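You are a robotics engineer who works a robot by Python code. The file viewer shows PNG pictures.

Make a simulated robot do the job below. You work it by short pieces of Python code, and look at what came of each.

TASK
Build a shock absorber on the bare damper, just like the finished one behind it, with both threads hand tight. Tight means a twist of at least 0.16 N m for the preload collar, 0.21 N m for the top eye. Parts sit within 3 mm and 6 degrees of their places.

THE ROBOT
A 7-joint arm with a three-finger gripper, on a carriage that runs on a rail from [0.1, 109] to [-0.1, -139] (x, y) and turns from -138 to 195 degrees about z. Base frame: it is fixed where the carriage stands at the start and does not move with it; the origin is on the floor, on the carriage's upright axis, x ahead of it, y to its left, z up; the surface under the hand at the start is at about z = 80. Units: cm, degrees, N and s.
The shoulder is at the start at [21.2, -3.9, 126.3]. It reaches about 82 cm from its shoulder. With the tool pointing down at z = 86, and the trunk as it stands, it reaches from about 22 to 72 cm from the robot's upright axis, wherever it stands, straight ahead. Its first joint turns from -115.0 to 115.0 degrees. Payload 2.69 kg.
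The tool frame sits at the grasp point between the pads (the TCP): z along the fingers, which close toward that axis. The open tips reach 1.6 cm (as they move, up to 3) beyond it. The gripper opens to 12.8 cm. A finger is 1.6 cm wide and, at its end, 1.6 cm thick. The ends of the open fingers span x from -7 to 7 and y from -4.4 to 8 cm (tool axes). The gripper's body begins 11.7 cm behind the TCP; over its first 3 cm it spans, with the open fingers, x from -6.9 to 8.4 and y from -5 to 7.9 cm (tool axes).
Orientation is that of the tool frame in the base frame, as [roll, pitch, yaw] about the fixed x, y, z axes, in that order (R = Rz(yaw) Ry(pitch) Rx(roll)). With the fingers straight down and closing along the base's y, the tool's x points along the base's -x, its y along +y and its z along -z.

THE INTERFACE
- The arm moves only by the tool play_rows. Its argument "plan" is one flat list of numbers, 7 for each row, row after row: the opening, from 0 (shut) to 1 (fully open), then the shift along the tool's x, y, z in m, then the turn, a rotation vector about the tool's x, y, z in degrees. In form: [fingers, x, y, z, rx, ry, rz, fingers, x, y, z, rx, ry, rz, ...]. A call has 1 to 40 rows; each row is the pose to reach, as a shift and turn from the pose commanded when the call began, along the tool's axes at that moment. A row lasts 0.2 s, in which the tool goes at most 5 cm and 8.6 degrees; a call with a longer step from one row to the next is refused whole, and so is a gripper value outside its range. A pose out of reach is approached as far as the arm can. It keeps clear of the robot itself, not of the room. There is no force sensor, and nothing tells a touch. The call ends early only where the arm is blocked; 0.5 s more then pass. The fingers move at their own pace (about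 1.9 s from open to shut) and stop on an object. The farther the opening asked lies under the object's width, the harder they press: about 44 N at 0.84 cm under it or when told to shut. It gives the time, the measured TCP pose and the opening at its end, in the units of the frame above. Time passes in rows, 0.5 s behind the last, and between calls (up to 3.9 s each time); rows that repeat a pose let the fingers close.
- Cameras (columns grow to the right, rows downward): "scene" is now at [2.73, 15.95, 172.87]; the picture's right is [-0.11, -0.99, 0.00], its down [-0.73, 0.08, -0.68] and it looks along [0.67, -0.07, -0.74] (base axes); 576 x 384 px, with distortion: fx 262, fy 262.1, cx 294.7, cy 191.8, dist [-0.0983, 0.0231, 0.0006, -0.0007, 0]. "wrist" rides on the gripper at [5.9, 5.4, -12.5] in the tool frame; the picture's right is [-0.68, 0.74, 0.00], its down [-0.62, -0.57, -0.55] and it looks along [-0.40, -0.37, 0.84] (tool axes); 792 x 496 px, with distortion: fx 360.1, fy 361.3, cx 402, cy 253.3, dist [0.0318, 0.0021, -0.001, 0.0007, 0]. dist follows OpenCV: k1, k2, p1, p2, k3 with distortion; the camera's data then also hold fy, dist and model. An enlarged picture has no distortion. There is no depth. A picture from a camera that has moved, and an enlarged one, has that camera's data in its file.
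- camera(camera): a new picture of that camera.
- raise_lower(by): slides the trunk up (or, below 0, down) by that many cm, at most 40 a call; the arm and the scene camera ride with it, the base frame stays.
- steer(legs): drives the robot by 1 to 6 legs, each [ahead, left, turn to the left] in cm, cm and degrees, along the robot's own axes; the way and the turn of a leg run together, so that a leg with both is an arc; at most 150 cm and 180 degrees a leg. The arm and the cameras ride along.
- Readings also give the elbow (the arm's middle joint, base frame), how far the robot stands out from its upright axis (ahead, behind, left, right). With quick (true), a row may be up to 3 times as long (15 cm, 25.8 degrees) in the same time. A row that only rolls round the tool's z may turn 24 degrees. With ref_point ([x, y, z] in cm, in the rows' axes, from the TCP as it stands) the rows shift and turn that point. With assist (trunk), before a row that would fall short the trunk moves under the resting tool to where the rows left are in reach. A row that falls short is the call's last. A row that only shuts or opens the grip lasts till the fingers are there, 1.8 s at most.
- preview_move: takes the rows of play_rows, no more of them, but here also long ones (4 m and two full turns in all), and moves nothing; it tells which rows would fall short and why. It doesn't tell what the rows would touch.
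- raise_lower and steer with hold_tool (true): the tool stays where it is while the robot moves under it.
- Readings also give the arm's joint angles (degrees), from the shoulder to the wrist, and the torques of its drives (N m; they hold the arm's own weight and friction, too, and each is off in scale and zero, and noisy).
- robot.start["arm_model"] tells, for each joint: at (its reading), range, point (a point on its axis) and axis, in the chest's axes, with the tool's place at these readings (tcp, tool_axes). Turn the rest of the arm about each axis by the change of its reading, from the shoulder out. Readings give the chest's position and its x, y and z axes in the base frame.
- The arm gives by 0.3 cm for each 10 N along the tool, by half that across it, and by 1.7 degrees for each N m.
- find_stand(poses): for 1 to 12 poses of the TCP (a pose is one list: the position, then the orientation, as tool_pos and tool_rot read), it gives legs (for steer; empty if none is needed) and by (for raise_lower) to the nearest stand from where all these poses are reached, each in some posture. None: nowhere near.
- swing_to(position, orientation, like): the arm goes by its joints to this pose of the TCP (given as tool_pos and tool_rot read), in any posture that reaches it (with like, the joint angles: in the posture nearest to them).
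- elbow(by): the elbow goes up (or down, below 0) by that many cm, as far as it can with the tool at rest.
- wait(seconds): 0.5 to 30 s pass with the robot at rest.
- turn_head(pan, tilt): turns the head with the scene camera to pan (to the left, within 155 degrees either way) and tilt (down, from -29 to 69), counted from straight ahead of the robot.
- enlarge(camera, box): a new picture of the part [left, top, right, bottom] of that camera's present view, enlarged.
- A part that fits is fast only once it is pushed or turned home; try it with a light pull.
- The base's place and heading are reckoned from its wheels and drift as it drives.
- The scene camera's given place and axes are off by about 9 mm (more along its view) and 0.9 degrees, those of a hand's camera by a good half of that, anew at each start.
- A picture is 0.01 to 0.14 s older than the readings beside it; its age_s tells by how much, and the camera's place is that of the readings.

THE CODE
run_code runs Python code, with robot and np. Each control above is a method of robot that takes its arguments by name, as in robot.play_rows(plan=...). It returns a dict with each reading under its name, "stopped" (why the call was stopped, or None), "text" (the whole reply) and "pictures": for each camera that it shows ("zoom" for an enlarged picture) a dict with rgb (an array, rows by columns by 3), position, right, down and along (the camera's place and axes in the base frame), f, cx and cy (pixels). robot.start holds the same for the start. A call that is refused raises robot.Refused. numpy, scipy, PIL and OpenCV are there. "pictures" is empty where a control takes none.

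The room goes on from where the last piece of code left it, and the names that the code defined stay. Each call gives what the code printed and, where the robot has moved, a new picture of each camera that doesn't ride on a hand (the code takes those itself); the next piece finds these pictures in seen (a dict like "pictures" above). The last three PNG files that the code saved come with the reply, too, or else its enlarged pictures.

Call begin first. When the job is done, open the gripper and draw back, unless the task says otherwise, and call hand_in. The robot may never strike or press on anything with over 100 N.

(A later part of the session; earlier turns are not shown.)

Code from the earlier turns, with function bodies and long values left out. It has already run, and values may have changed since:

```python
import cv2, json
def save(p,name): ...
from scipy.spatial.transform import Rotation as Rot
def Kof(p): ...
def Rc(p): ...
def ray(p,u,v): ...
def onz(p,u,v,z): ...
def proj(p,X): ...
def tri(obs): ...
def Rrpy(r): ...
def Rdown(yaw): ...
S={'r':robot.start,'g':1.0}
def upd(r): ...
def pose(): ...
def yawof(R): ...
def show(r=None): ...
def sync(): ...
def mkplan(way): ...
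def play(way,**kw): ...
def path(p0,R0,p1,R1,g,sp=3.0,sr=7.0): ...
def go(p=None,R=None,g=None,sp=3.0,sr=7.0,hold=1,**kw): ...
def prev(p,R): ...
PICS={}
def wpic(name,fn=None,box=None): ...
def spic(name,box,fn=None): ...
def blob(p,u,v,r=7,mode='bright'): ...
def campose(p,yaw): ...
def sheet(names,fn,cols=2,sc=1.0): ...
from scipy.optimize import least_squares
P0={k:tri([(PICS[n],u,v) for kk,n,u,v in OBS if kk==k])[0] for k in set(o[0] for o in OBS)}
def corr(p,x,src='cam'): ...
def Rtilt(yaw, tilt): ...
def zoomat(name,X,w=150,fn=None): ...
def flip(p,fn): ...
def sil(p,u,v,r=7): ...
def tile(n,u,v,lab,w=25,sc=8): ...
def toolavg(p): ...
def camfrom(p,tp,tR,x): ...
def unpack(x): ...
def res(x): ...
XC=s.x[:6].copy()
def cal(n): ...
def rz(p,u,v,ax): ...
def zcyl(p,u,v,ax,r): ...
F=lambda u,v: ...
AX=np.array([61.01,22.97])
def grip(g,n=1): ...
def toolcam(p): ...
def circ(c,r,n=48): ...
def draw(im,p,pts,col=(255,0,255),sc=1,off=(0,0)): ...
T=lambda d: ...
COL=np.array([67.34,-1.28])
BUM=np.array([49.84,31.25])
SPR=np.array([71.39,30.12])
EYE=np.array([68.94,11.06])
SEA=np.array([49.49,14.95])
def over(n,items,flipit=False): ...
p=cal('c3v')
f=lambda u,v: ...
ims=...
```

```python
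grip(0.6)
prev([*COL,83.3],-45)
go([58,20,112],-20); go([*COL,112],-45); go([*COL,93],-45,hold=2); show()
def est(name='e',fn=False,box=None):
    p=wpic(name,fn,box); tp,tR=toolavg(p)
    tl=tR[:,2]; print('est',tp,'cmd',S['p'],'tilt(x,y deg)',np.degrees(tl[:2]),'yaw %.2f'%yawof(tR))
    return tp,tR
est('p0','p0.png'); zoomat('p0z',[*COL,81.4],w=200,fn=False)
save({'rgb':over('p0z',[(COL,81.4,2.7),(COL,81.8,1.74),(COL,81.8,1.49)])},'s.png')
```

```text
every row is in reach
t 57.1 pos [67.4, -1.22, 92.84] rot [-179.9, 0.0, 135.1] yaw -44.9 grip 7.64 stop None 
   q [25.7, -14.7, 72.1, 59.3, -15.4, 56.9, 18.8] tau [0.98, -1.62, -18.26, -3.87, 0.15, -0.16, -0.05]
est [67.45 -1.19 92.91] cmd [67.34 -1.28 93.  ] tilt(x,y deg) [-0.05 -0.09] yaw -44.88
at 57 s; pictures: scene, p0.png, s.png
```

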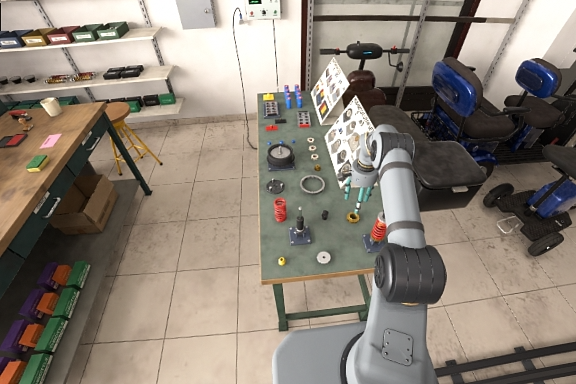

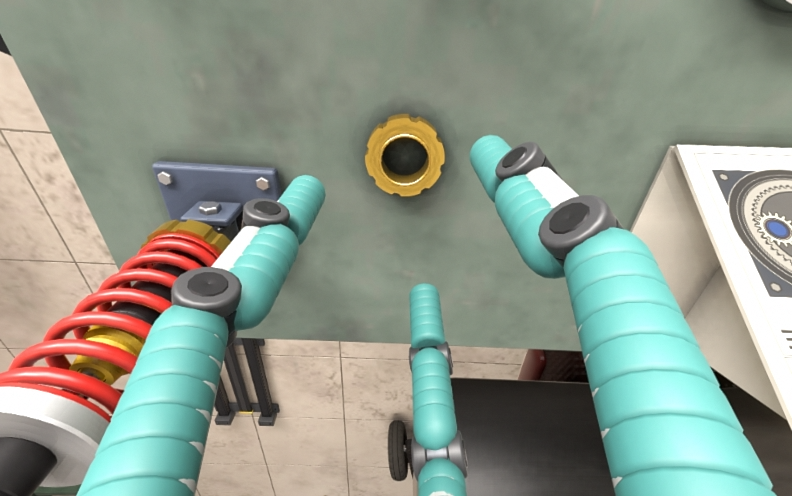

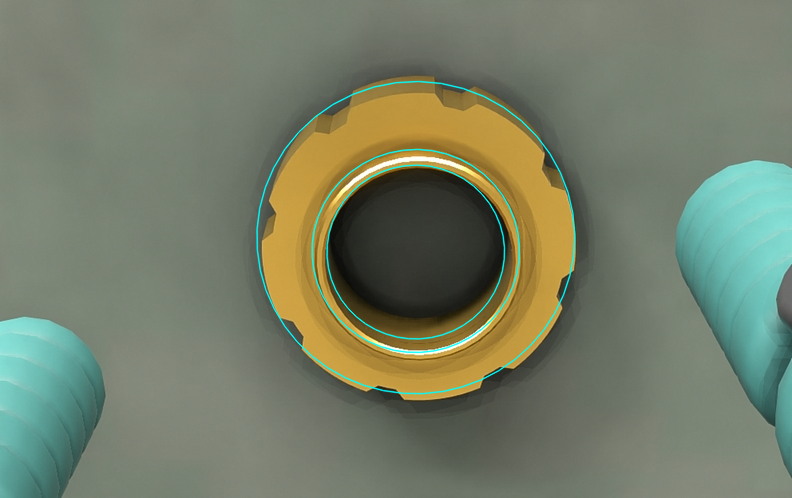

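```python
p=cal('p0z')
c=onz(p,419,248,81.4); print(c)
for a in [(455,103),(552,172),(567,290),(495,372),(385,392),(295,330),(270,222),(330,127)]:
    d=onz(p,*a,81.4)-c; print(round(np.degrees(np.arctan2(d[1],d[0]))%45,1),end=' ')
COL=c[:2].copy()
OFF=np.array([0.11,0.09,-0.05])
go(np.r_[COL,86]-OFF,-45,g=0.55,sp=2); go(np.r_[COL,83.6]-OFF,sp=1,hold=2); show()
est('p1','p1.png'); zoomat('p1z',[*COL,81.4],w=300,fn=False)
save({'rgb':over('p1z',[(COL,81.4,2.7),(COL,81.8,1.74),(COL,81.8,1.49)])},'s.png')
```

```text
[67.41 -1.3  81.4 ]
34.3 33.1 31.7 34.0 35.0 36.9 37.8 38.8 t 59.6 pos [67.2, -1.14, 83.67] rot [-179.9, 0.0, 135.1] yaw -44.9 grip 7.06 stop None 
   q [22.5, -10.4, 88.7, 45.5, -14.4, 53.6, 18.7] tau [1.2, -1.58, -18.39, -3.67, 0.15, -0.17, -0.05]
est [67.3  -1.16 83.65] cmd [67.3  -1.39 83.65] tilt(x,y deg) [-0.08 -0.09] yaw -44.81
at 60 s; pictures: scene, p1.png, s.png
```

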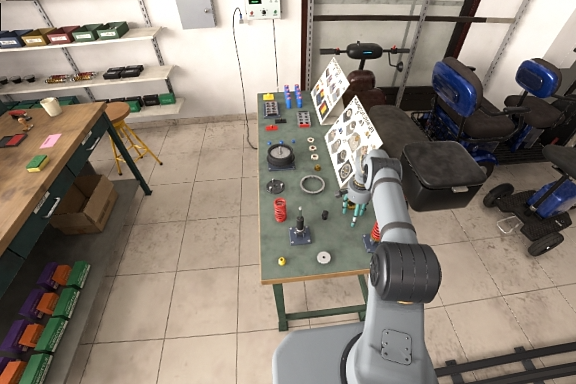

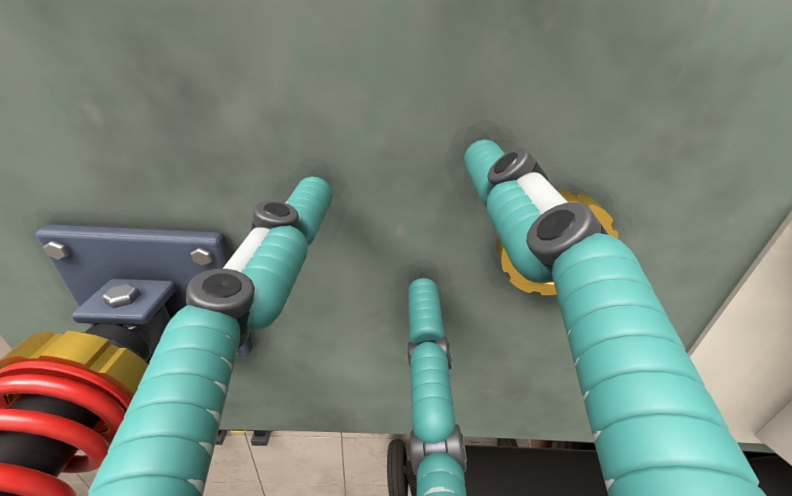

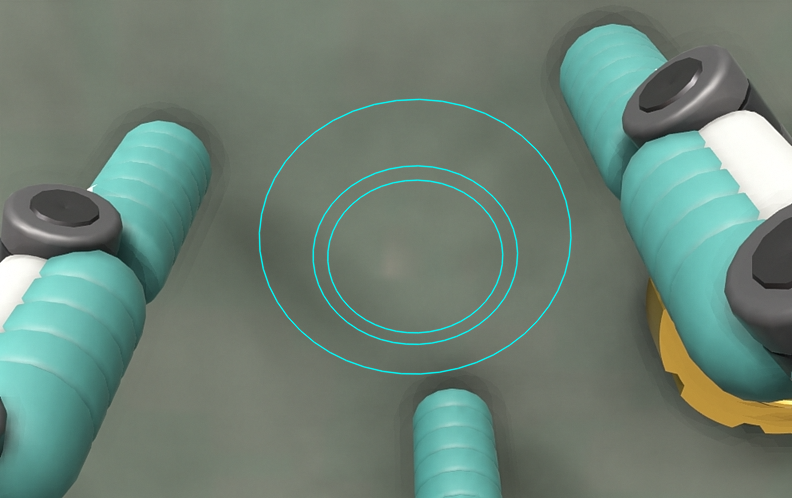

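```python
go(S['p']+[0,0,12],sp=2,hold=2); show()
est('p2','p2.png')
sc=robot.camera(camera='scene')['pictures']['scene']
spic('sz',[255,170,400,275])
print(onz(cal('p1'),558,243,81.4))
```

```text
t 61.4 pos [67.27, -1.21, 95.59] rot [-179.9, 0.0, 135.1] yaw -44.9 grip 7.06 stop None 
   q [24.9, -13.4, 67.9, 61.8, -15.9, 58.9, 17.7] tau [0.27, -0.84, -17.95, -4.34, -0.03, 0.01, -0.15]
est [67.34 -1.21 95.52] cmd [67.3  -1.39 95.65] tilt(x,y deg) [-0.08 -0.09] yaw -44.87
[74.51 -1.91 81.4 ]
at 61 s; pictures: scene, p2.png, sz.png
```

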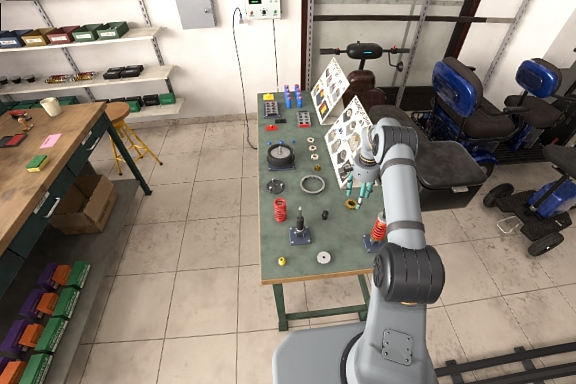

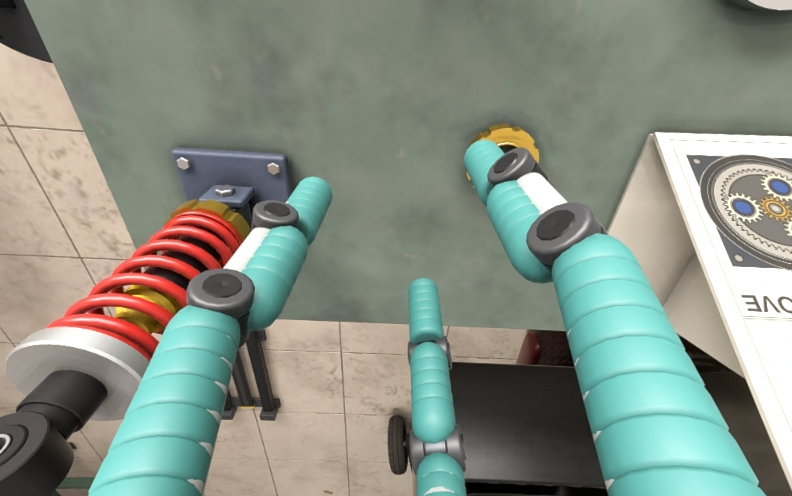

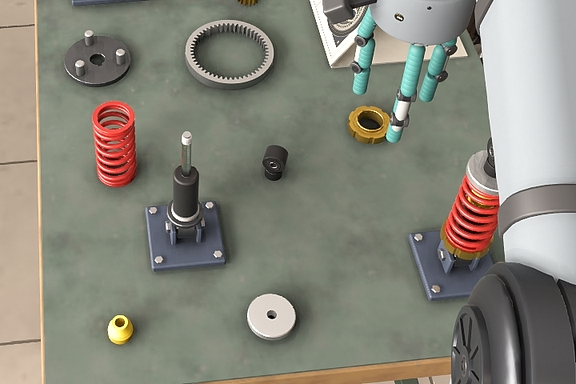

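```python
prev([74.5,-1.9,93],-45); prev([74.5,-1.9,83.3],-45)
rot=[180,0,135]
print(robot.find_stand(poses=[[74.5,-1.9,83.3]+rot,[74.5,-1.9,95]+rot]))
print(robot.find_stand(poses=[[74.5,-1.9,83.3]+rot,[74.5,-1.9,95]+rot,[71.4,30.1,88]+rot,[71.4,30.1,108]+rot,[61,23,88]+rot]))
print(S['r']['text'])
```

```text
would fall short: row 1 (row 1: the arm can't take that pose from this posture; short by 3.0 cm and 0.0 degrees; no clear posture reaches the last pose from here; it does with the tool turned by [0.0, -15.0, 0.0] degrees about the base axes; with assist the robot looks for a place from which the rows are in reach)
would fall short: row 2 (row 2: the arm can't take that pose from this posture; short by 7.0 cm and 0.0 degrees; no clear posture reaches the last pose from here; it does with the tool turned by [0.0, -15.0, 0.0] degrees about the base axes; with assist the robot looks for a place from which the rows are in reach)
{'stopped': None, 'text': 'legs: None\nby: None', 'legs': None, 'by': None, 'pictures': {}}
{'stopped': None, 'text': 'legs: None\nby: None', 'legs': None, 'by': None, 'pictures': {}}
t: 61.4
tool_pos: [67.27, -1.21, 95.59]
tool_rot: [-179.9, 0.0, 135.1]
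grip_width: 7.06
joint angles: [24.9, -13.4, 67.9, 61.8, -15.9, 58.9, 17.7]
joint torques: [0.27, -0.84, -17.95, -4.34, -0.03, 0.01, -0.15]
elbow: [47.62, 3.07, 135.86]
joints allow a turn about the tool's z of: [160.0, -190.0]
trunk travel left (down, up): [-90.0, 9.0]
robot x, y, heading: [-0.02, 15.03, 0.1]
stands out: [74.7, 21.8, 115.1, 175.0]
chest position: [0.03, 14.91, 128.06]
chest axes: [[1.0, 0.0001, -0.0002], [-0.0001, 1.0, 0.0001], [0.0002, -0.0001, 1.0]]
head pan, tilt: [-6.1, 47.5]
at 61 s; pictures: scene
```

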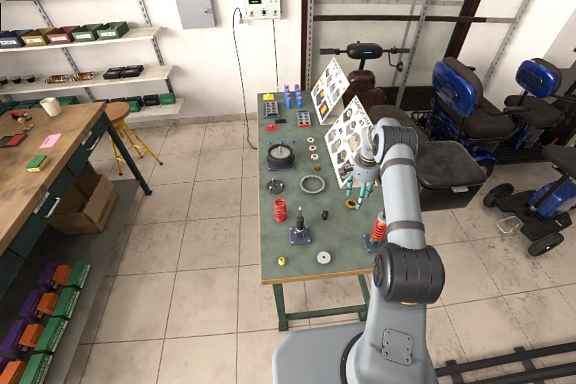

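```python
go([66,-1.3,112],-45); go([64,8,125],-45)
r=upd(robot.steer(legs=[[0,-15,0]])); sync(); show()
r=upd(robot.raise_lower(by=-13)); sync(); show(); print(r['chest position'],r['robot x, y, heading'],r['elbow'])
def Rlean(yaw,deg,az=0):
    a=np.array([np.cos(np.radians(az)),np.sin(np.radians(az)),0]); ax=np.cross([0,0,-1.],a)
    return Rot.from_rotvec(ax*deg,degrees=True).as_matrix()@Rdown(yaw)
for t in [0,2,3,4,5,6]:
    print(t,end=' '); prev([74.5-3*np.sin(np.radians(t)),-1.9,83.5],Rlean(-45,t))
```

```text
t 66.8 pos [64.13, -6.92, 124.93] rot [-179.8, 0.0, 135.0] yaw -45.0 grip 7.06 stop None 
   q [15.3, -11.7, 36.3, 53.2, -35.9, 110.4, 5.6] tau [0.54, -1.34, -15.08, -4.85, 0.2, -0.02, -0.16]
t 69.0 pos [64.1, -7.0, 112.12] rot [-179.8, 0.0, 135.0] yaw -45.0 grip 7.06 stop None 
   q [15.7, -12.3, 36.5, 52.8, -36.0, 110.6, 5.6] tau [0.77, -1.34, -14.88, -4.55, 0.14, -0.15, -0.05]
[-0.05, 0.1, 115.22] [-0.0, -0.14, -0.0] [41.06, -5.16, 136.12]
0 would fall short: row 4 (row 4: the arm is stretched; short by 0.9 cm and 0.0 degrees; no clear posture reaches the last pose from here; it does with the tool turned by [11.0, -11.0, 0.0] degrees about the base axes; with assist the robot looks for a place from which the rows are in reach)
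2 every row is in reach
3 every row is in reach
4 every row is in reach
5 every row is in reach
6 every row is in reach
at 69 s; pictures: scene
```

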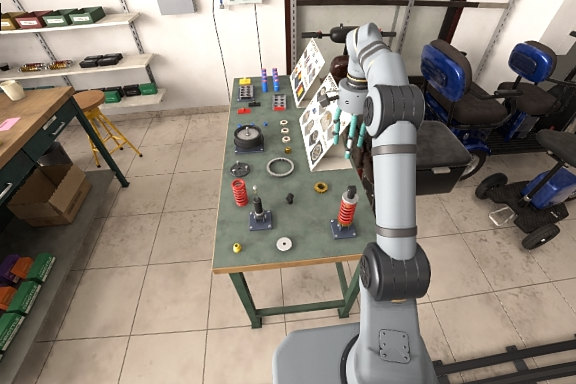

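```python
print('card corner',onz(cal('p0'),676,146,80.3),onz(cal('p2'),655,133,80.3))
RL=Rlean(-45,4)
go([67,-1.9,106],RL); go([71,-1.9,97],RL); go([73.5,-1.9,92],RL,sp=2,hold=2); show(); print(S['r']['elbow'])
est('p3','p3.png'); zoomat('p3z',[74.5,-1.9,81.4],w=200,fn=False)
save({'rgb':over('p3z',[((74.5,-1.9),81.4,2.7),((74.5,-1.9),81.8,1.74)])},'s.png')
```

```text
card corner [85.81 -0.09 80.3 ] [85.71  0.06 80.3 ]
t 72.6 pos [73.53, -1.93, 92.0] rot [177.2, 2.9, 134.9] yaw -45.0 grip 7.06 stop None 
   q [10.4, -11.7, 62.8, 49.0, -21.4, 75.6, 25.0] tau [0.89, -1.72, -18.56, -4.78, 0.15, -0.27, -0.06]
[48.77, -2.46, 125.29]
est [73.53 -1.9  91.95] cmd [73.5 -1.9 92. ] tilt(x,y deg) [ 4.07 -0.02] yaw -44.95
at 73 s; pictures: scene, p3.png, s.png
```

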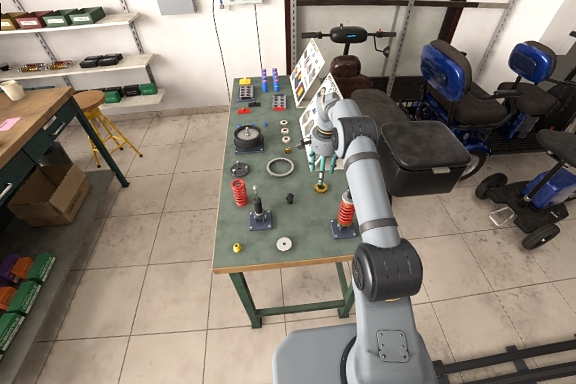

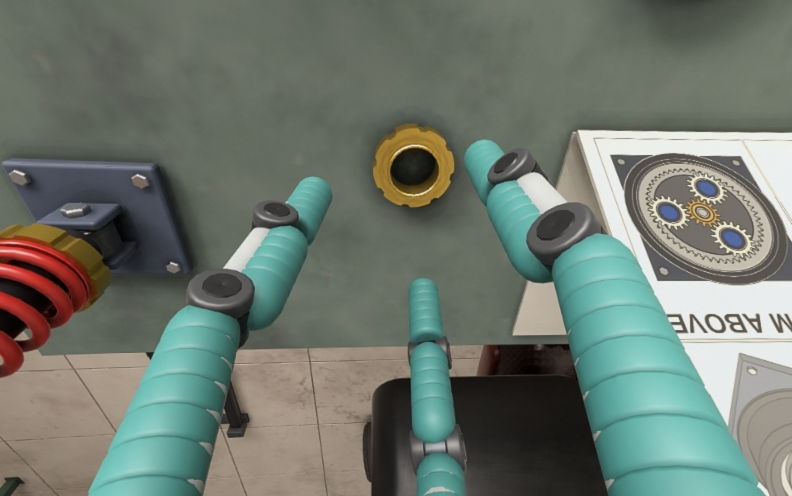

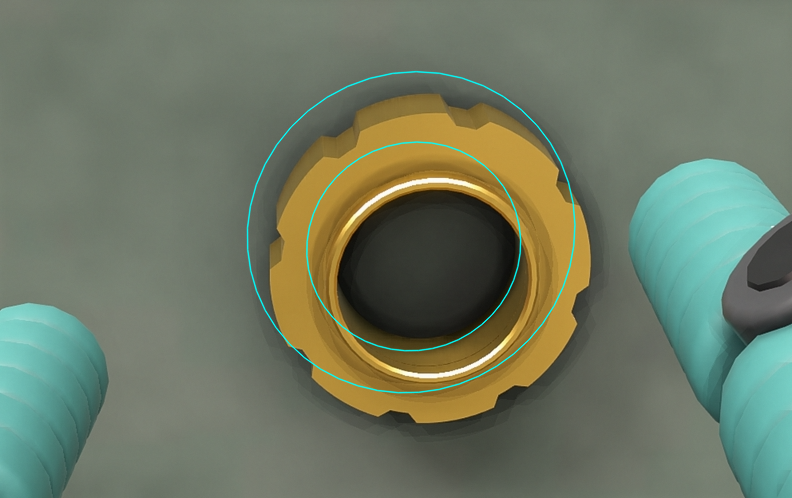

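```python
p=cal('p3z'); c=onz(p,433,280,81.8); print(c); COL=c[:2].copy()
tgt=np.r_[COL[0]-0.2,COL[1],83.75]
prev(tgt,RL)
go(tgt+[-0.2,0,3],RL,sp=1.5); go(tgt,sp=0.7,hold=2); show()
est('p4','p4.png');
```

```text
[74.85 -2.4  81.8 ]
every row is in reach
t 75.5 pos [74.66, -2.4, 83.58] rot [177.1, 2.9, 134.9] yaw -45.0 grip 7.06 stop None 
   q [8.5, -8.6, 76.3, 39.9, -19.4, 70.3, 25.7] tau [0.36, -1.25, -18.89, -4.84, -0.01, -0.17, -0.06]
est [74.74 -2.34 83.61] cmd [74.65 -2.4  83.75] tilt(x,y deg) [ 4.13 -0.01] yaw -44.97
at 76 s; pictures: scene, p4.png
```

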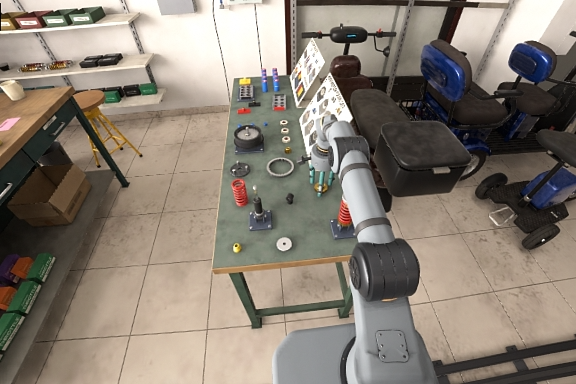

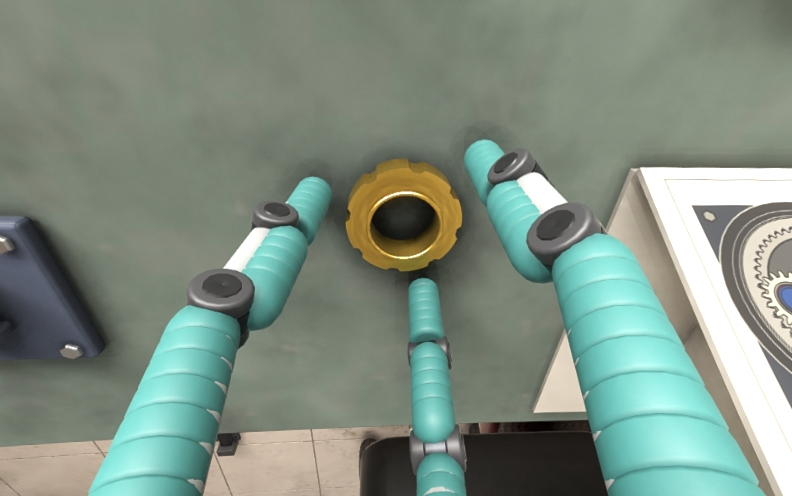

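```python
r=grip(0.395,2); show()
go(S['p']+[0,0,1.0],sp=0.5,hold=2); show(); est('p5','p5.png');
```

```text
t 76.7 pos [74.67, -2.39, 83.58] rot [177.1, 2.9, 134.9] yaw -45.0 grip 5.41 stop None 
   q [8.5, -8.6, 76.2, 39.9, -19.5, 70.3, 25.7] tau [0.73, -1.24, -19.1, -5.01, 0.07, -0.16, -0.1]
t 77.7 pos [74.55, -2.35, 84.59] rot [177.1, 2.9, 134.9] yaw -45.0 grip 5.36 stop None 
   q [8.7, -8.8, 74.6, 41.1, -19.7, 70.9, 25.6] tau [0.39, -1.13, -19.15, -4.78, 0.03, -0.3, -0.07]
est [74.58 -2.39 84.6 ] cmd [74.65 -2.4  84.75] tilt(x,y deg) [ 4.06 -0.02] yaw -44.99
at 78 s; pictures: scene, p5.png
```

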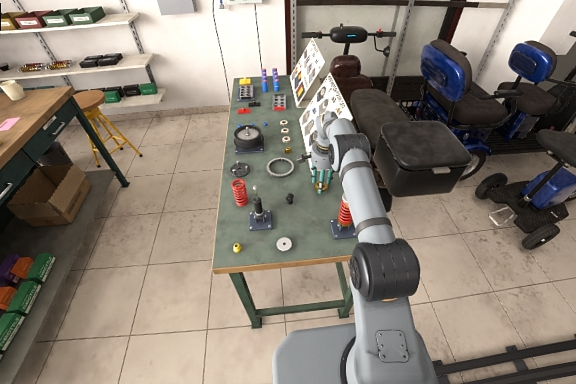

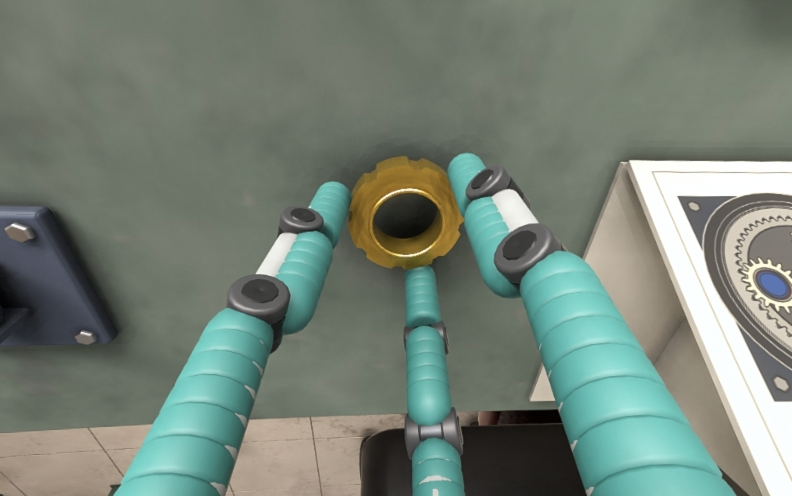

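```python
go([68.6,-1.5,84.75],sp=1.5); go([68.6,-1.5,83.7],sp=0.4,hold=2); show()
grip(0.55,2)
go([68.85,-1.5,84.0],-45,sp=0.4,sr=2,hold=2); show()
est('p6','p6.png'); zoomat('p6z',[68.8,-1.5,81.4],w=260,fn=False)
save({'rgb':over('p6z',[((68.85,-1.5),81.4,2.7),((68.85,-1.5),81.8,1.74)])},'s.png')
```

```text
t 80.2 pos [68.66, -1.48, 83.68] rot [177.0, 2.8, 134.9] yaw -45.0 grip 5.36 stop None 
   q [15.4, -19.0, 61.3, 74.9, -12.3, 46.1, 36.8] tau [-0.01, -1.08, -15.5, -3.44, -0.01, 0.19, -0.18]
t 82.1 pos [68.95, -1.41, 83.94] rot [179.7, -0.2, 135.0] yaw -45.0 grip 7.1 stop None 
   q [13.0, -15.5, 65.1, 65.0, -15.3, 58.3, 31.7] tau [1.05, -1.55, -17.96, -4.0, 0.15, -0.15, -0.08]
est [68.89 -1.37 83.88] cmd [68.85 -1.5  84.  ] tilt(x,y deg) [0.04 0.29] yaw -45.06
at 82 s; pictures: scene, p6.png, s.png
```

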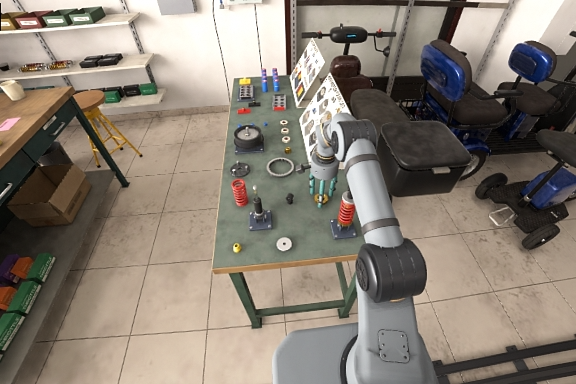

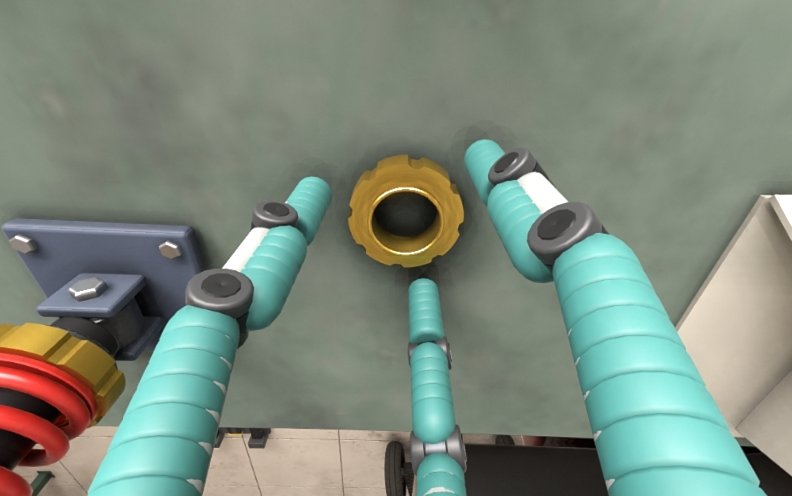

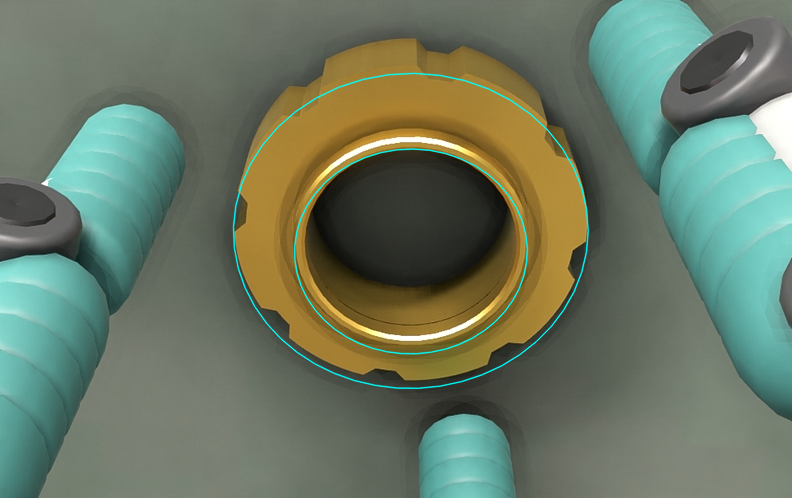

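```python
go([68.82,-1.45,83.5],-45,sp=0.3,hold=2); show(); est('p7')
r=grip(0.375,2); show(); est('p8'); wpic('p8z',False,box=[280,130,530,290])
go(S['p']+[0,0,3],sp=0.7); go(S['p']+[0,0,6],sp=2,hold=2); show(); est('p9'); wpic('p9z',False,box=[280,130,530,290])
def overT(n,items):
    p=toolcam(PICS[n]); im=np.ascontiguousarray(p['rgb']).copy()
    for c,z,r in items: draw(im,p,circ([c[0],c[1],z],r),(0,255,255))
    return im
sheet([overT(n,[((0,0),2.0,2.68),((0,0),1.6,1.72)]) for n in ('p8z','p9z')],'s.png')
```

```text
t 83.0 pos [68.97, -1.43, 83.35] rot [179.7, -0.1, 135.0] yaw -45.0 grip 7.1 stop None 
   q [13.0, -15.5, 65.6, 65.1, -15.1, 57.5, 32.0] tau [0.87, -1.23, -18.13, -3.83, 0.08, -0.13, -0.1]
est [68.92 -1.38 83.33] cmd [68.82 -1.45 83.5 ] tilt(x,y deg) [0.07 0.27] yaw -45.05
t 84.2 pos [68.97, -1.44, 83.36] rot [179.7, -0.1, 135.0] yaw -45.0 grip 5.33 stop None 
   q [13.0, -15.5, 65.6, 65.1, -15.0, 57.5, 32.0] tau [0.73, -1.19, -17.75, -4.11, 0.08, -0.1, -0.11]
est [68.92 -1.39 83.34] cmd [68.82 -1.45 83.5 ] tilt(x,y deg) [0.08 0.28] yaw -45.05
t 86.8 pos [68.76, -1.43, 92.24] rot [179.7, -0.2, 134.8] yaw -45.2 grip 5.33 stop None 
   q [12.2, -14.4, 55.0, 64.8, -19.3, 70.8, 27.6] tau [0.38, -1.05, -17.49, -4.87, -0.01, 0.04, -0.18]
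est [68.91 -1.4  92.3 ] cmd [68.82 -1.45 92.5 ] tilt(x,y deg) [0.06 0.3 ] yaw -45.14
at 87 s; pictures: scene, s.png
```

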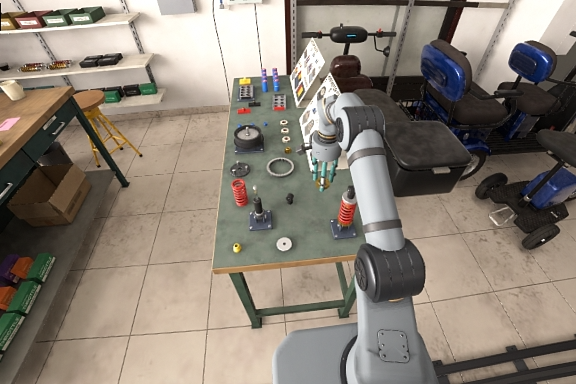

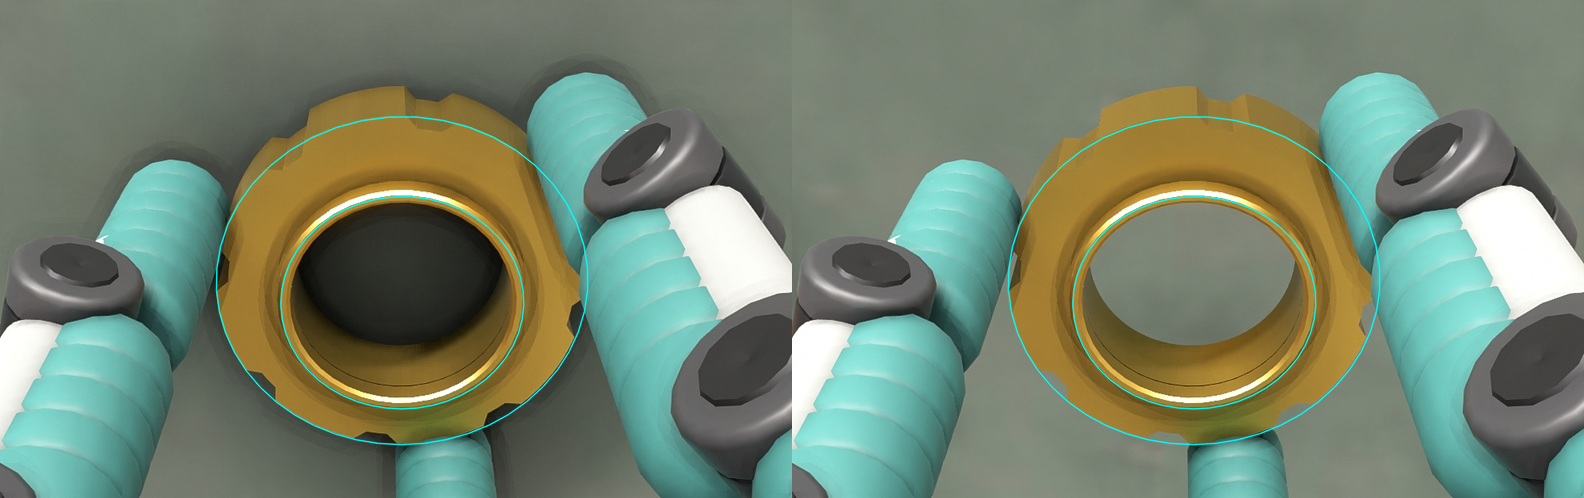

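```python
go([66,-1.4,108],-45); go([61,-1.4,112],-45)
r=upd(robot.steer(legs=[[0,24.5,0]])); sync(); show(); print(r['robot x, y, heading'],r['chest position'])
go([*AX,107],-45,hold=2); show(); est('d0','d0.png')
prev([*AX,88.5],150); prev([*AX,88.5],-150)
```

```text
t 91.9 pos [60.98, 23.31, 111.85] rot [-180.0, 0.1, 135.0] yaw -45.0 grip 5.33 stop None 
   q [13.9, -17.5, 27.2, 69.7, -30.8, 100.0, 17.8] tau [0.61, -1.2, -13.88, -5.01, -0.08, -0.06, -0.08]
[-0.29, 24.66, -0.1] [0.03, 24.66, 115.01]
t 92.8 pos [61.14, 23.13, 106.83] rot [179.9, 0.1, 135.0] yaw -45.0 grip 5.33 stop None 
   q [15.4, -19.2, 28.3, 79.8, -24.7, 85.3, 24.1] tau [0.89, -1.35, -14.08, -4.81, 0.03, -0.07, -0.1]
est [ 61.1   23.14 106.87] cmd [ 61.01  22.97 107.  ] tilt(x,y deg) [ 0.12 -0.01] yaw -44.96
every row is in reach
every row is in reach
at 93 s; pictures: scene, d0.png
```

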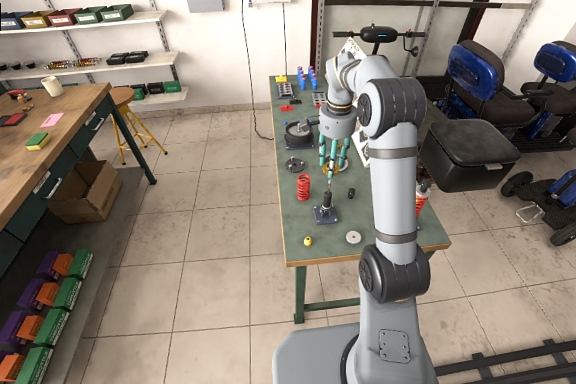

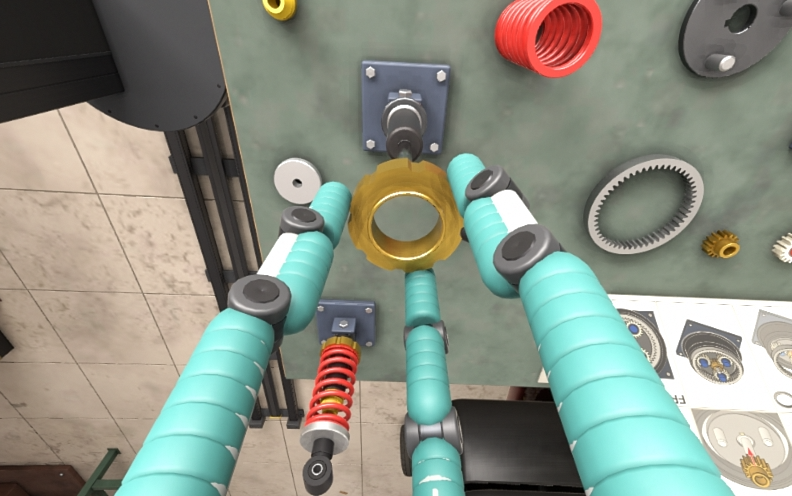

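```python
DR=np.zeros(3)
def loc(n,ks='D1 D2 D3 D4',extra=(),verbose=True,tiles=None):
    p=PICS[n]; tp,tR=toolavg(p); tp=tp+DR
    c=camfrom(p,tp,tR,XC); obs=[]
    for k in ks.split():
        u,v=proj(c,P0[k])[0]
        if not(14<u<778 and 14<v<482): continue
        dist=np.linalg.norm(P0[k]-c['position']); rr=0.47*360/dist
        r=int(rr+4)
        im=p['rgb'].astype(float)
        try:
            b=blob(p,u,v,r=r+1)
            for it in range(2):
                u0,v0=int(round(b[0])),int(round(b[1])); a=im[v0-r:v0+r+1,u0-r:u0+r+1,0]
                yy,xx=np.mgrid[-r:r+1,-r:r+1]; d=np.hypot(xx+u0-b[0],yy+v0-b[1])
                lo=np.median(a[(d>rr+1)&(d<rr+3)]); hi=min(a.max(),lo+55)
                w=np.clip((a-lo-10)/(hi-lo-10),0,1)*(d<rr+2)
                b=(u0+(w*xx).sum()/w.sum(),v0+(w*yy).sum()/w.sum())
            col=im[int(round(b[1])),int(round(b[0]))]; fill=w.sum()/(np.pi*rr*rr)
            ring=im[v0-r:v0+r+1,u0-r:u0+r+1][(d>rr+1.5)&(d<rr+3)]
            ok=abs(col[0]-col[2])<40 and col[0]>=col[1]-6 and 0.45<fill<1.5 and np.mean(ring[:,2]>ring[:,1])>0.8 and np.hypot(b[0]-u,b[1]-v)<8
            if tiles is not None: tiles.append(tile(n,b[0],b[1],k+str(ok),w=25,sc=6))
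            if ok: obs.append((P0[k],b,k))
        except Exception as e: pass
    obs+=[(np.array(X),uv,'x') for X,uv in extra]
    if not obs: print('no features'); return tp,tR
    def f(x):
        c=camfrom(p,tp+x[:3],Rot.from_rotvec(x[3:],degrees=True).as_matrix()@tR,XC)
        return np.r_[np.concatenate([(proj(c,X)[0]-uv)/0.3 for X,uv,k in obs]),x[:3]/[.3,.3,.08],x[3:]/[.1,.1,.2]]
    s=least_squares(f,np.zeros(6),loss='soft_l1',f_scale=2)
    tp2=tp+s.x[:3]; tR2=Rot.from_rotvec(s.x[3:],degrees=True).as_matrix()@tR
    p['map']=(tp2,tR2)
    if verbose: print(n,'map',tp2,'rel AX',tp2[:2]-AX,'map-odo',tp2-tp+DR,'map-cmd',tp2-S['p'],'tilt',np.degrees(tR2[:2,2]),'yaw %.1f'%yawof(tR2),[o[2] for o in obs],'rms %.2f'%(0.3*np.sqrt(np.mean(s.fun[:-6]**2))))
    return tp2,tR2
tl=[]; loc('d0',tiles=tl)
for yw in (45,140):
    go(R=yw,hold=2); wpic('d%d'%yw,False); loc('d%d'%yw,tiles=tl)
show(); sheet(tl,'s.png',cols=4); sheet(['d45','d140'],'s2.png')
```

```text
d0 map [ 61.04  23.14 106.91] rel AX [0.03 0.17] map-odo [-0.06 -0.    0.04] map-cmd [ 0.03  0.17 -0.09] tilt [ 0.12 -0.02] yaw -45.0 ['D1', 'D2', 'D3', 'D4'] rms 0.14
d45 map [ 61.06  22.97 106.86] rel AX [0.05 0.  ] map-odo [ 0.02 -0.07  0.01] map-cmd [ 0.05  0.   -0.14] tilt [-0.1  -0.12] yaw 44.9 ['D1', 'D2', 'D3', 'D4'] rms 0.11
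d140 map [ 61.03  22.94 106.79] rel AX [ 0.02 -0.03] map-odo [-0.04 -0.05 -0.04] map-cmd [ 0.02 -0.03 -0.21] tilt [0.01 0.07] yaw 140.0 ['D1', 'D2', 'D3', 'D4'] rms 0.20
t 99.2 pos [61.02, 23.07, 106.82] rot [-179.9, 0.1, -40.0] yaw 140.0 grip 5.33 stop None 
   q [26.9, -34.5, 31.2, 74.6, -25.8, 88.1, -158.3] tau [0.32, -1.04, -14.79, -5.0, -0.01, -0.02, -0.06]
at 99 s; pictures: scene, s.png, s2.png
```

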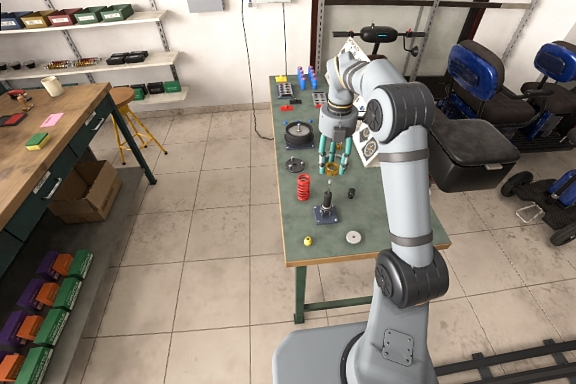

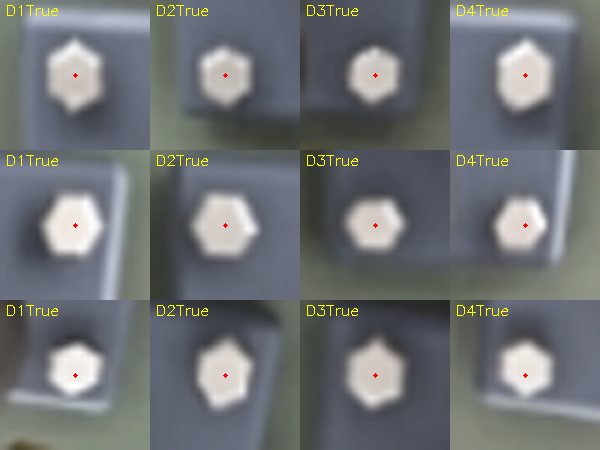

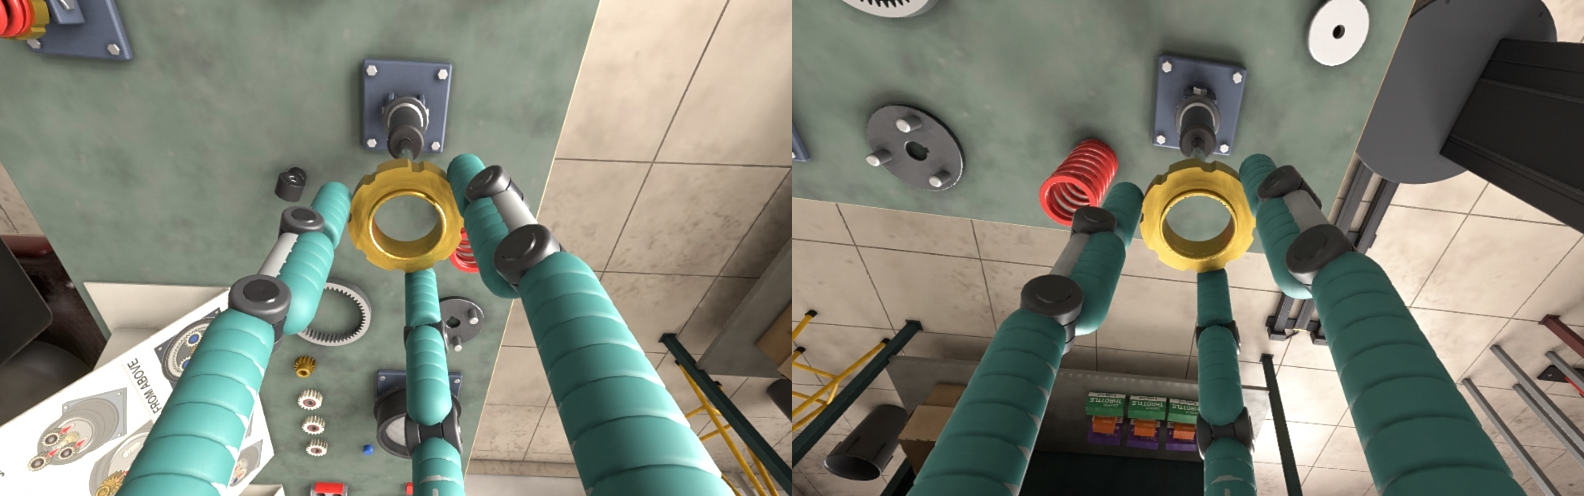

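```python
go([*AX,100],140,sp=1.5); go([*AX,96.5],140,sp=0.8,hold=2); show(); wpic('d1',False); loc('d1')
wpic('d1z',False,box=[250,100,560,320])
sheet(['d1'],'s.png',cols=1); save(PICS['d1z'],'s2.png')
```

```text
t 102.2 pos [61.09, 23.15, 96.4] rot [-179.8, 0.0, -40.1] yaw 139.9 grip 5.33 stop None 
   q [33.2, -42.7, 40.2, 84.6, -17.4, 64.5, -148.0] tau [0.97, -1.39, -15.8, -4.22, 0.06, -0.11, -0.13]
d1 map [60.99 22.98 96.43] rel AX [-0.02  0.01] map-odo [-0.06 -0.02  0.03] map-cmd [-0.02  0.01 -0.07] tilt [0.15 0.1 ] yaw 139.9 ['D2', 'D3'] rms 0.09
at 102 s; pictures: scene, s.png, s2.png
```

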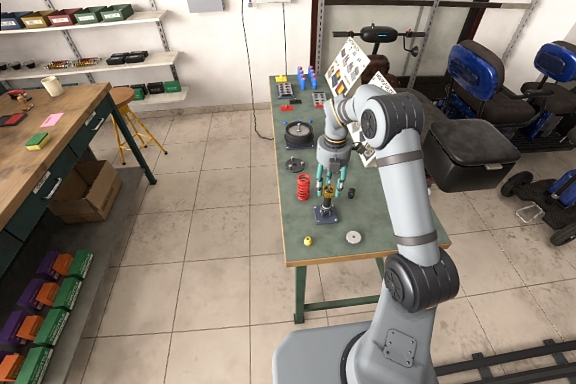

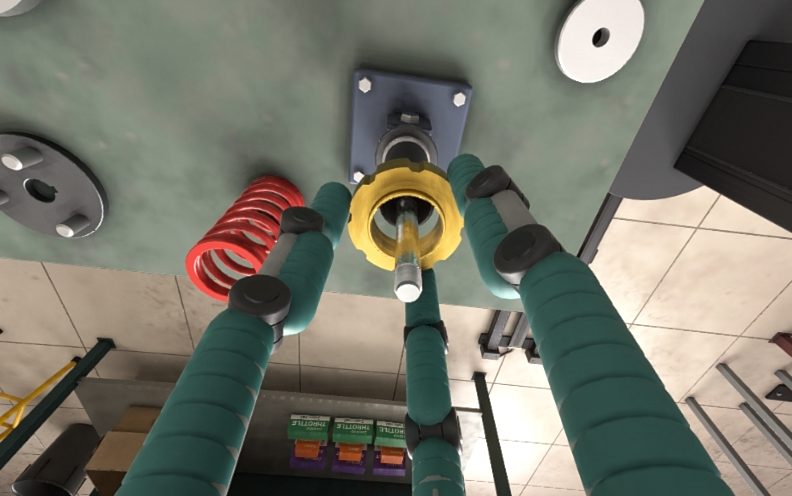

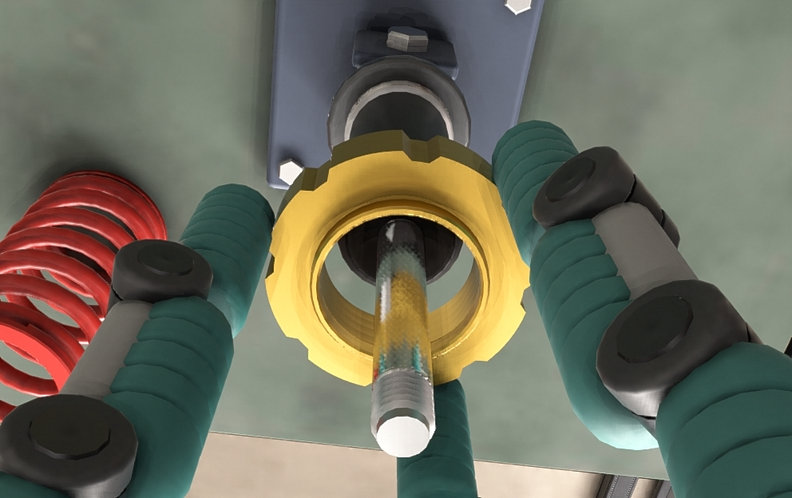

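```python
def step(z,yaw=None,xy=None,nm='e',sp=0.4,pr=True,**kw):
    go(np.r_[S['p'][:2] if xy is None else xy,z],yaw,sp=sp,hold=2,**kw); wpic(nm,False); t=loc(nm); r=S['r']
    if pr: print('    z read',r['tool_pos'][2],'grip',r['grip_width'],'tau',r['joint torques'],'q7',r['joint angles'][6])
    return t
for z in (95.5,94.5):
    tp,tR=step(z)
    if tp[2]-z>0.15: print('resist'); break
else:
    for z in (92,90.0):
        tp,tR=step(z,sp=0.6)
        if tp[2]-z>0.15: print('resist'); break
wpic('e1'); wpic('e1z',box=[250,100,560,320]);
```

```text
e map [61.02 22.98 95.42] rel AX [0.01 0.01] map-odo [-0.04 -0.02  0.03] map-cmd [ 0.01  0.01 -0.08] tilt [0.02 0.09] yaw 139.9 ['D2', 'D3'] rms 0.09
    z read 95.39 grip 5.33 tau [0.74, -1.15, -15.29, -4.49, 0.07, -0.15, -0.12] q7 -147.3
e map [61.03 22.96 94.37] rel AX [ 0.02 -0.01] map-odo [-0.03 -0.01  0.05] map-cmd [ 0.02 -0.01 -0.13] tilt [0.05 0.08] yaw 139.9 ['D2', 'D3'] rms 0.11
    z read 94.37 grip 5.33 tau [0.95, -1.25, -15.96, -4.15, 0.03, -0.08, -0.11] q7 -146.7
e map [61.04 22.97 91.96] rel AX [ 0.03 -0.  ] map-odo [-0.02 -0.06  0.04] map-cmd [ 0.03 -0.   -0.04] tilt [0.07 0.09] yaw 139.9 ['D2', 'D3'] rms 0.09
    z read 91.9 grip 5.33 tau [0.79, -1.16, -16.16, -3.95, 0.0, -0.07, -0.11] q7 -145.2
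e map [60.97 22.97 89.94] rel AX [-0.04 -0.  ] map-odo [-0.06 -0.    0.03] map-cmd [-0.04 -0.   -0.06] tilt [0.01 0.1 ] yaw 139.9 ['D2', 'D3'] rms 0.05
    z read 89.88 grip 5.33 tau [0.86, -1.34, -16.04, -3.93, 0.06, -0.14, -0.09] q7 -144.0
at 107 s; pictures: scene, e1.png, e1z.png
```

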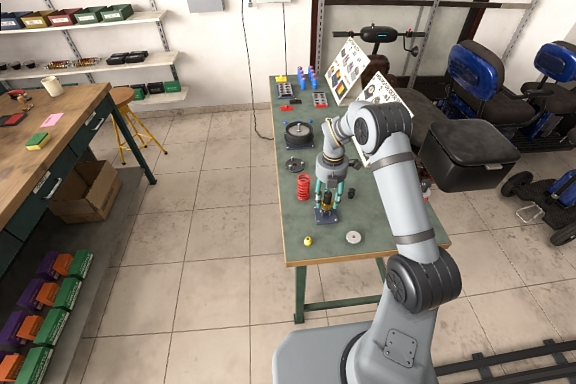

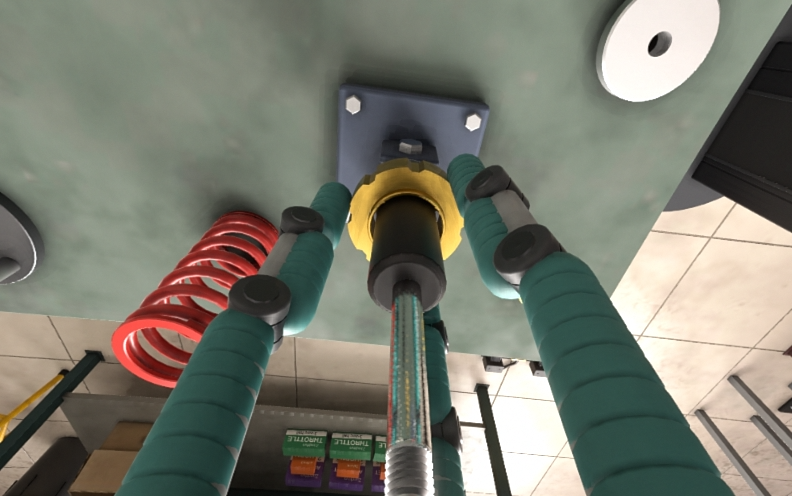

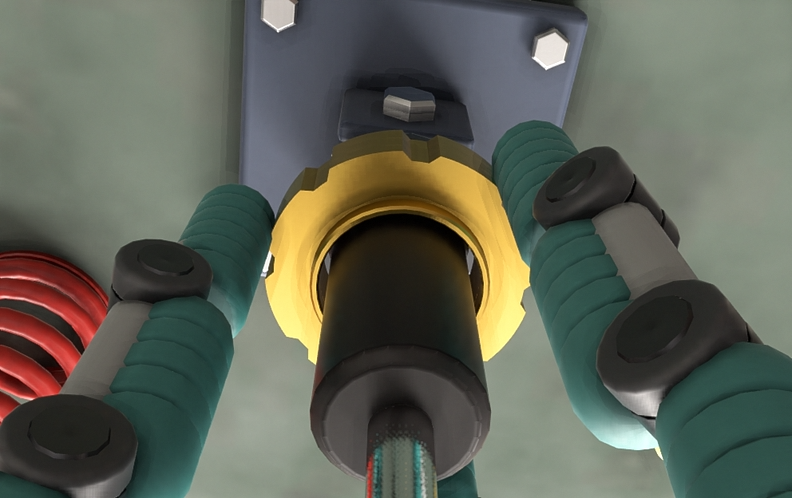

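```python
for z in (89.6,89.4,89.2,89.0,88.8):
    tp,tR=step(z,sp=0.2)
    if tp[2]-z>0.1: print('contact'); break
wpic('e1z',box=[250,100,560,320]);
```

```text
code35:18: RuntimeWarning: divide by zero encountered in divide
  w=np.clip((a-lo-10)/(hi-lo-10),0,1)*(d<rr+2)
code35:18: RuntimeWarning: invalid value encountered in divide
  w=np.clip((a-lo-10)/(hi-lo-10),0,1)*(d<rr+2)
e map [61.   22.9  89.66] rel AX [-0.01 -0.07] map-odo [-0.01 -0.03  0.03] map-cmd [-0.01 -0.07  0.06] tilt [0.   0.06] yaw 139.9 ['D2', 'D3'] rms 0.06
    z read 89.63 grip 5.33 tau [-0.07, -1.65, -16.11, -4.07, 0.35, 0.05, -0.12] q7 -143.8
e map [60.99 22.9  89.66] rel AX [-0.02 -0.07] map-odo [-0.01 -0.03  0.03] map-cmd [-0.02 -0.07  0.26] tilt [0.05 0.02] yaw 139.9 ['D2', 'D3'] rms 0.06
    z read 89.63 grip 5.33 tau [-0.79, -1.96, -14.22, -3.61, 0.53, -0.11, -0.12] q7 -143.8
contact
at 109 s; pictures: scene, e1z.png
```

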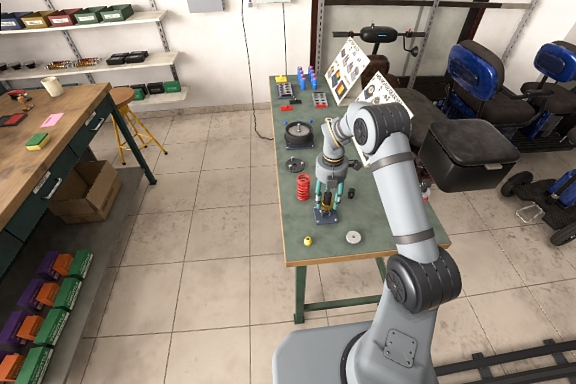

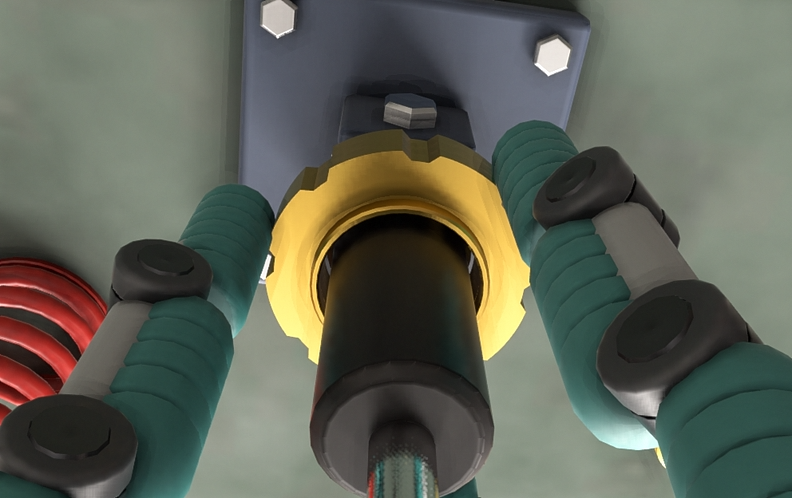

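```python
import warnings; warnings.filterwarnings('ignore')
LOG=[]
def turn(dyaw,z=None,xy=None,sr=10,nm='e',ks='D1 D2 D3 D4'):
    y0=yawof(S['R']); p1=np.r_[S['p'][:2] if xy is None else xy, S['p'][2] if z is None else z]
    n=int(np.ceil(abs(dyaw)/min(sr,8.4))); p0=S['p'].copy()
    w=[(S['g'],p0+(p1-p0)*k/n,Rdown(y0+dyaw*k/n)) for k in range(1,n+1)]; w+=[w[-1]]
    r=play(w); wpic(nm,False); tp,tR=loc(nm,ks=ks,verbose=False)
    print('yaw cmd %.1f got %.1f | z cmd %.2f got %.2f | xy'%(y0+dyaw,yawof(tR),p1[2],tp[2]),tp[:2]-AX,'tilt',np.degrees(tR[:2,2]),'grip',r['grip_width'],'q7',r['joint angles'][6],'tau',r['joint torques'])
    return tp,tR,r
for i in range(4):
    tp,tR,r=turn(-25,z=89.45 if i==0 else tp[2]-0.2,xy=AX+[0,-0.04])
    if abs(r['joint torques'][6]+0.1)>0.4: break
wpic('e1z',box=[250,100,560,320]);
```

```text
yaw cmd 115.0 got 115.3 | z cmd 89.45 got 89.59 | xy [-0.03 -0.04] tilt [ 0.07 -0.03] grip 5.33 q7 -119.4 tau [-0.24, -1.53, -14.17, -3.31, 0.32, -0.1, -0.04]
yaw cmd 90.0 got 90.2 | z cmd 89.39 got 89.58 | xy [-0.04 -0.03] tilt [ 0.1  -0.08] grip 5.33 q7 -94.3 tau [-0.47, -1.3, -14.53, -3.17, 0.31, -0.14, -0.07]
yaw cmd 65.0 got 65.3 | z cmd 89.38 got 89.60 | xy [-0.02 -0.02] tilt [ 0.08 -0.03] grip 5.33 q7 -69.7 tau [-0.48, -1.32, -13.48, -2.86, 0.27, -0.2, -0.06]
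yaw cmd 40.0 got 40.2 | z cmd 89.40 got 89.66 | xy [-0.03  0.02] tilt [ 0.03 -0.13] grip 5.33 q7 -44.4 tau [-0.18, -1.45, -14.35, -3.19, 0.39, -0.11, -0.05]
at 113 s; pictures: scene, e1z.png
```

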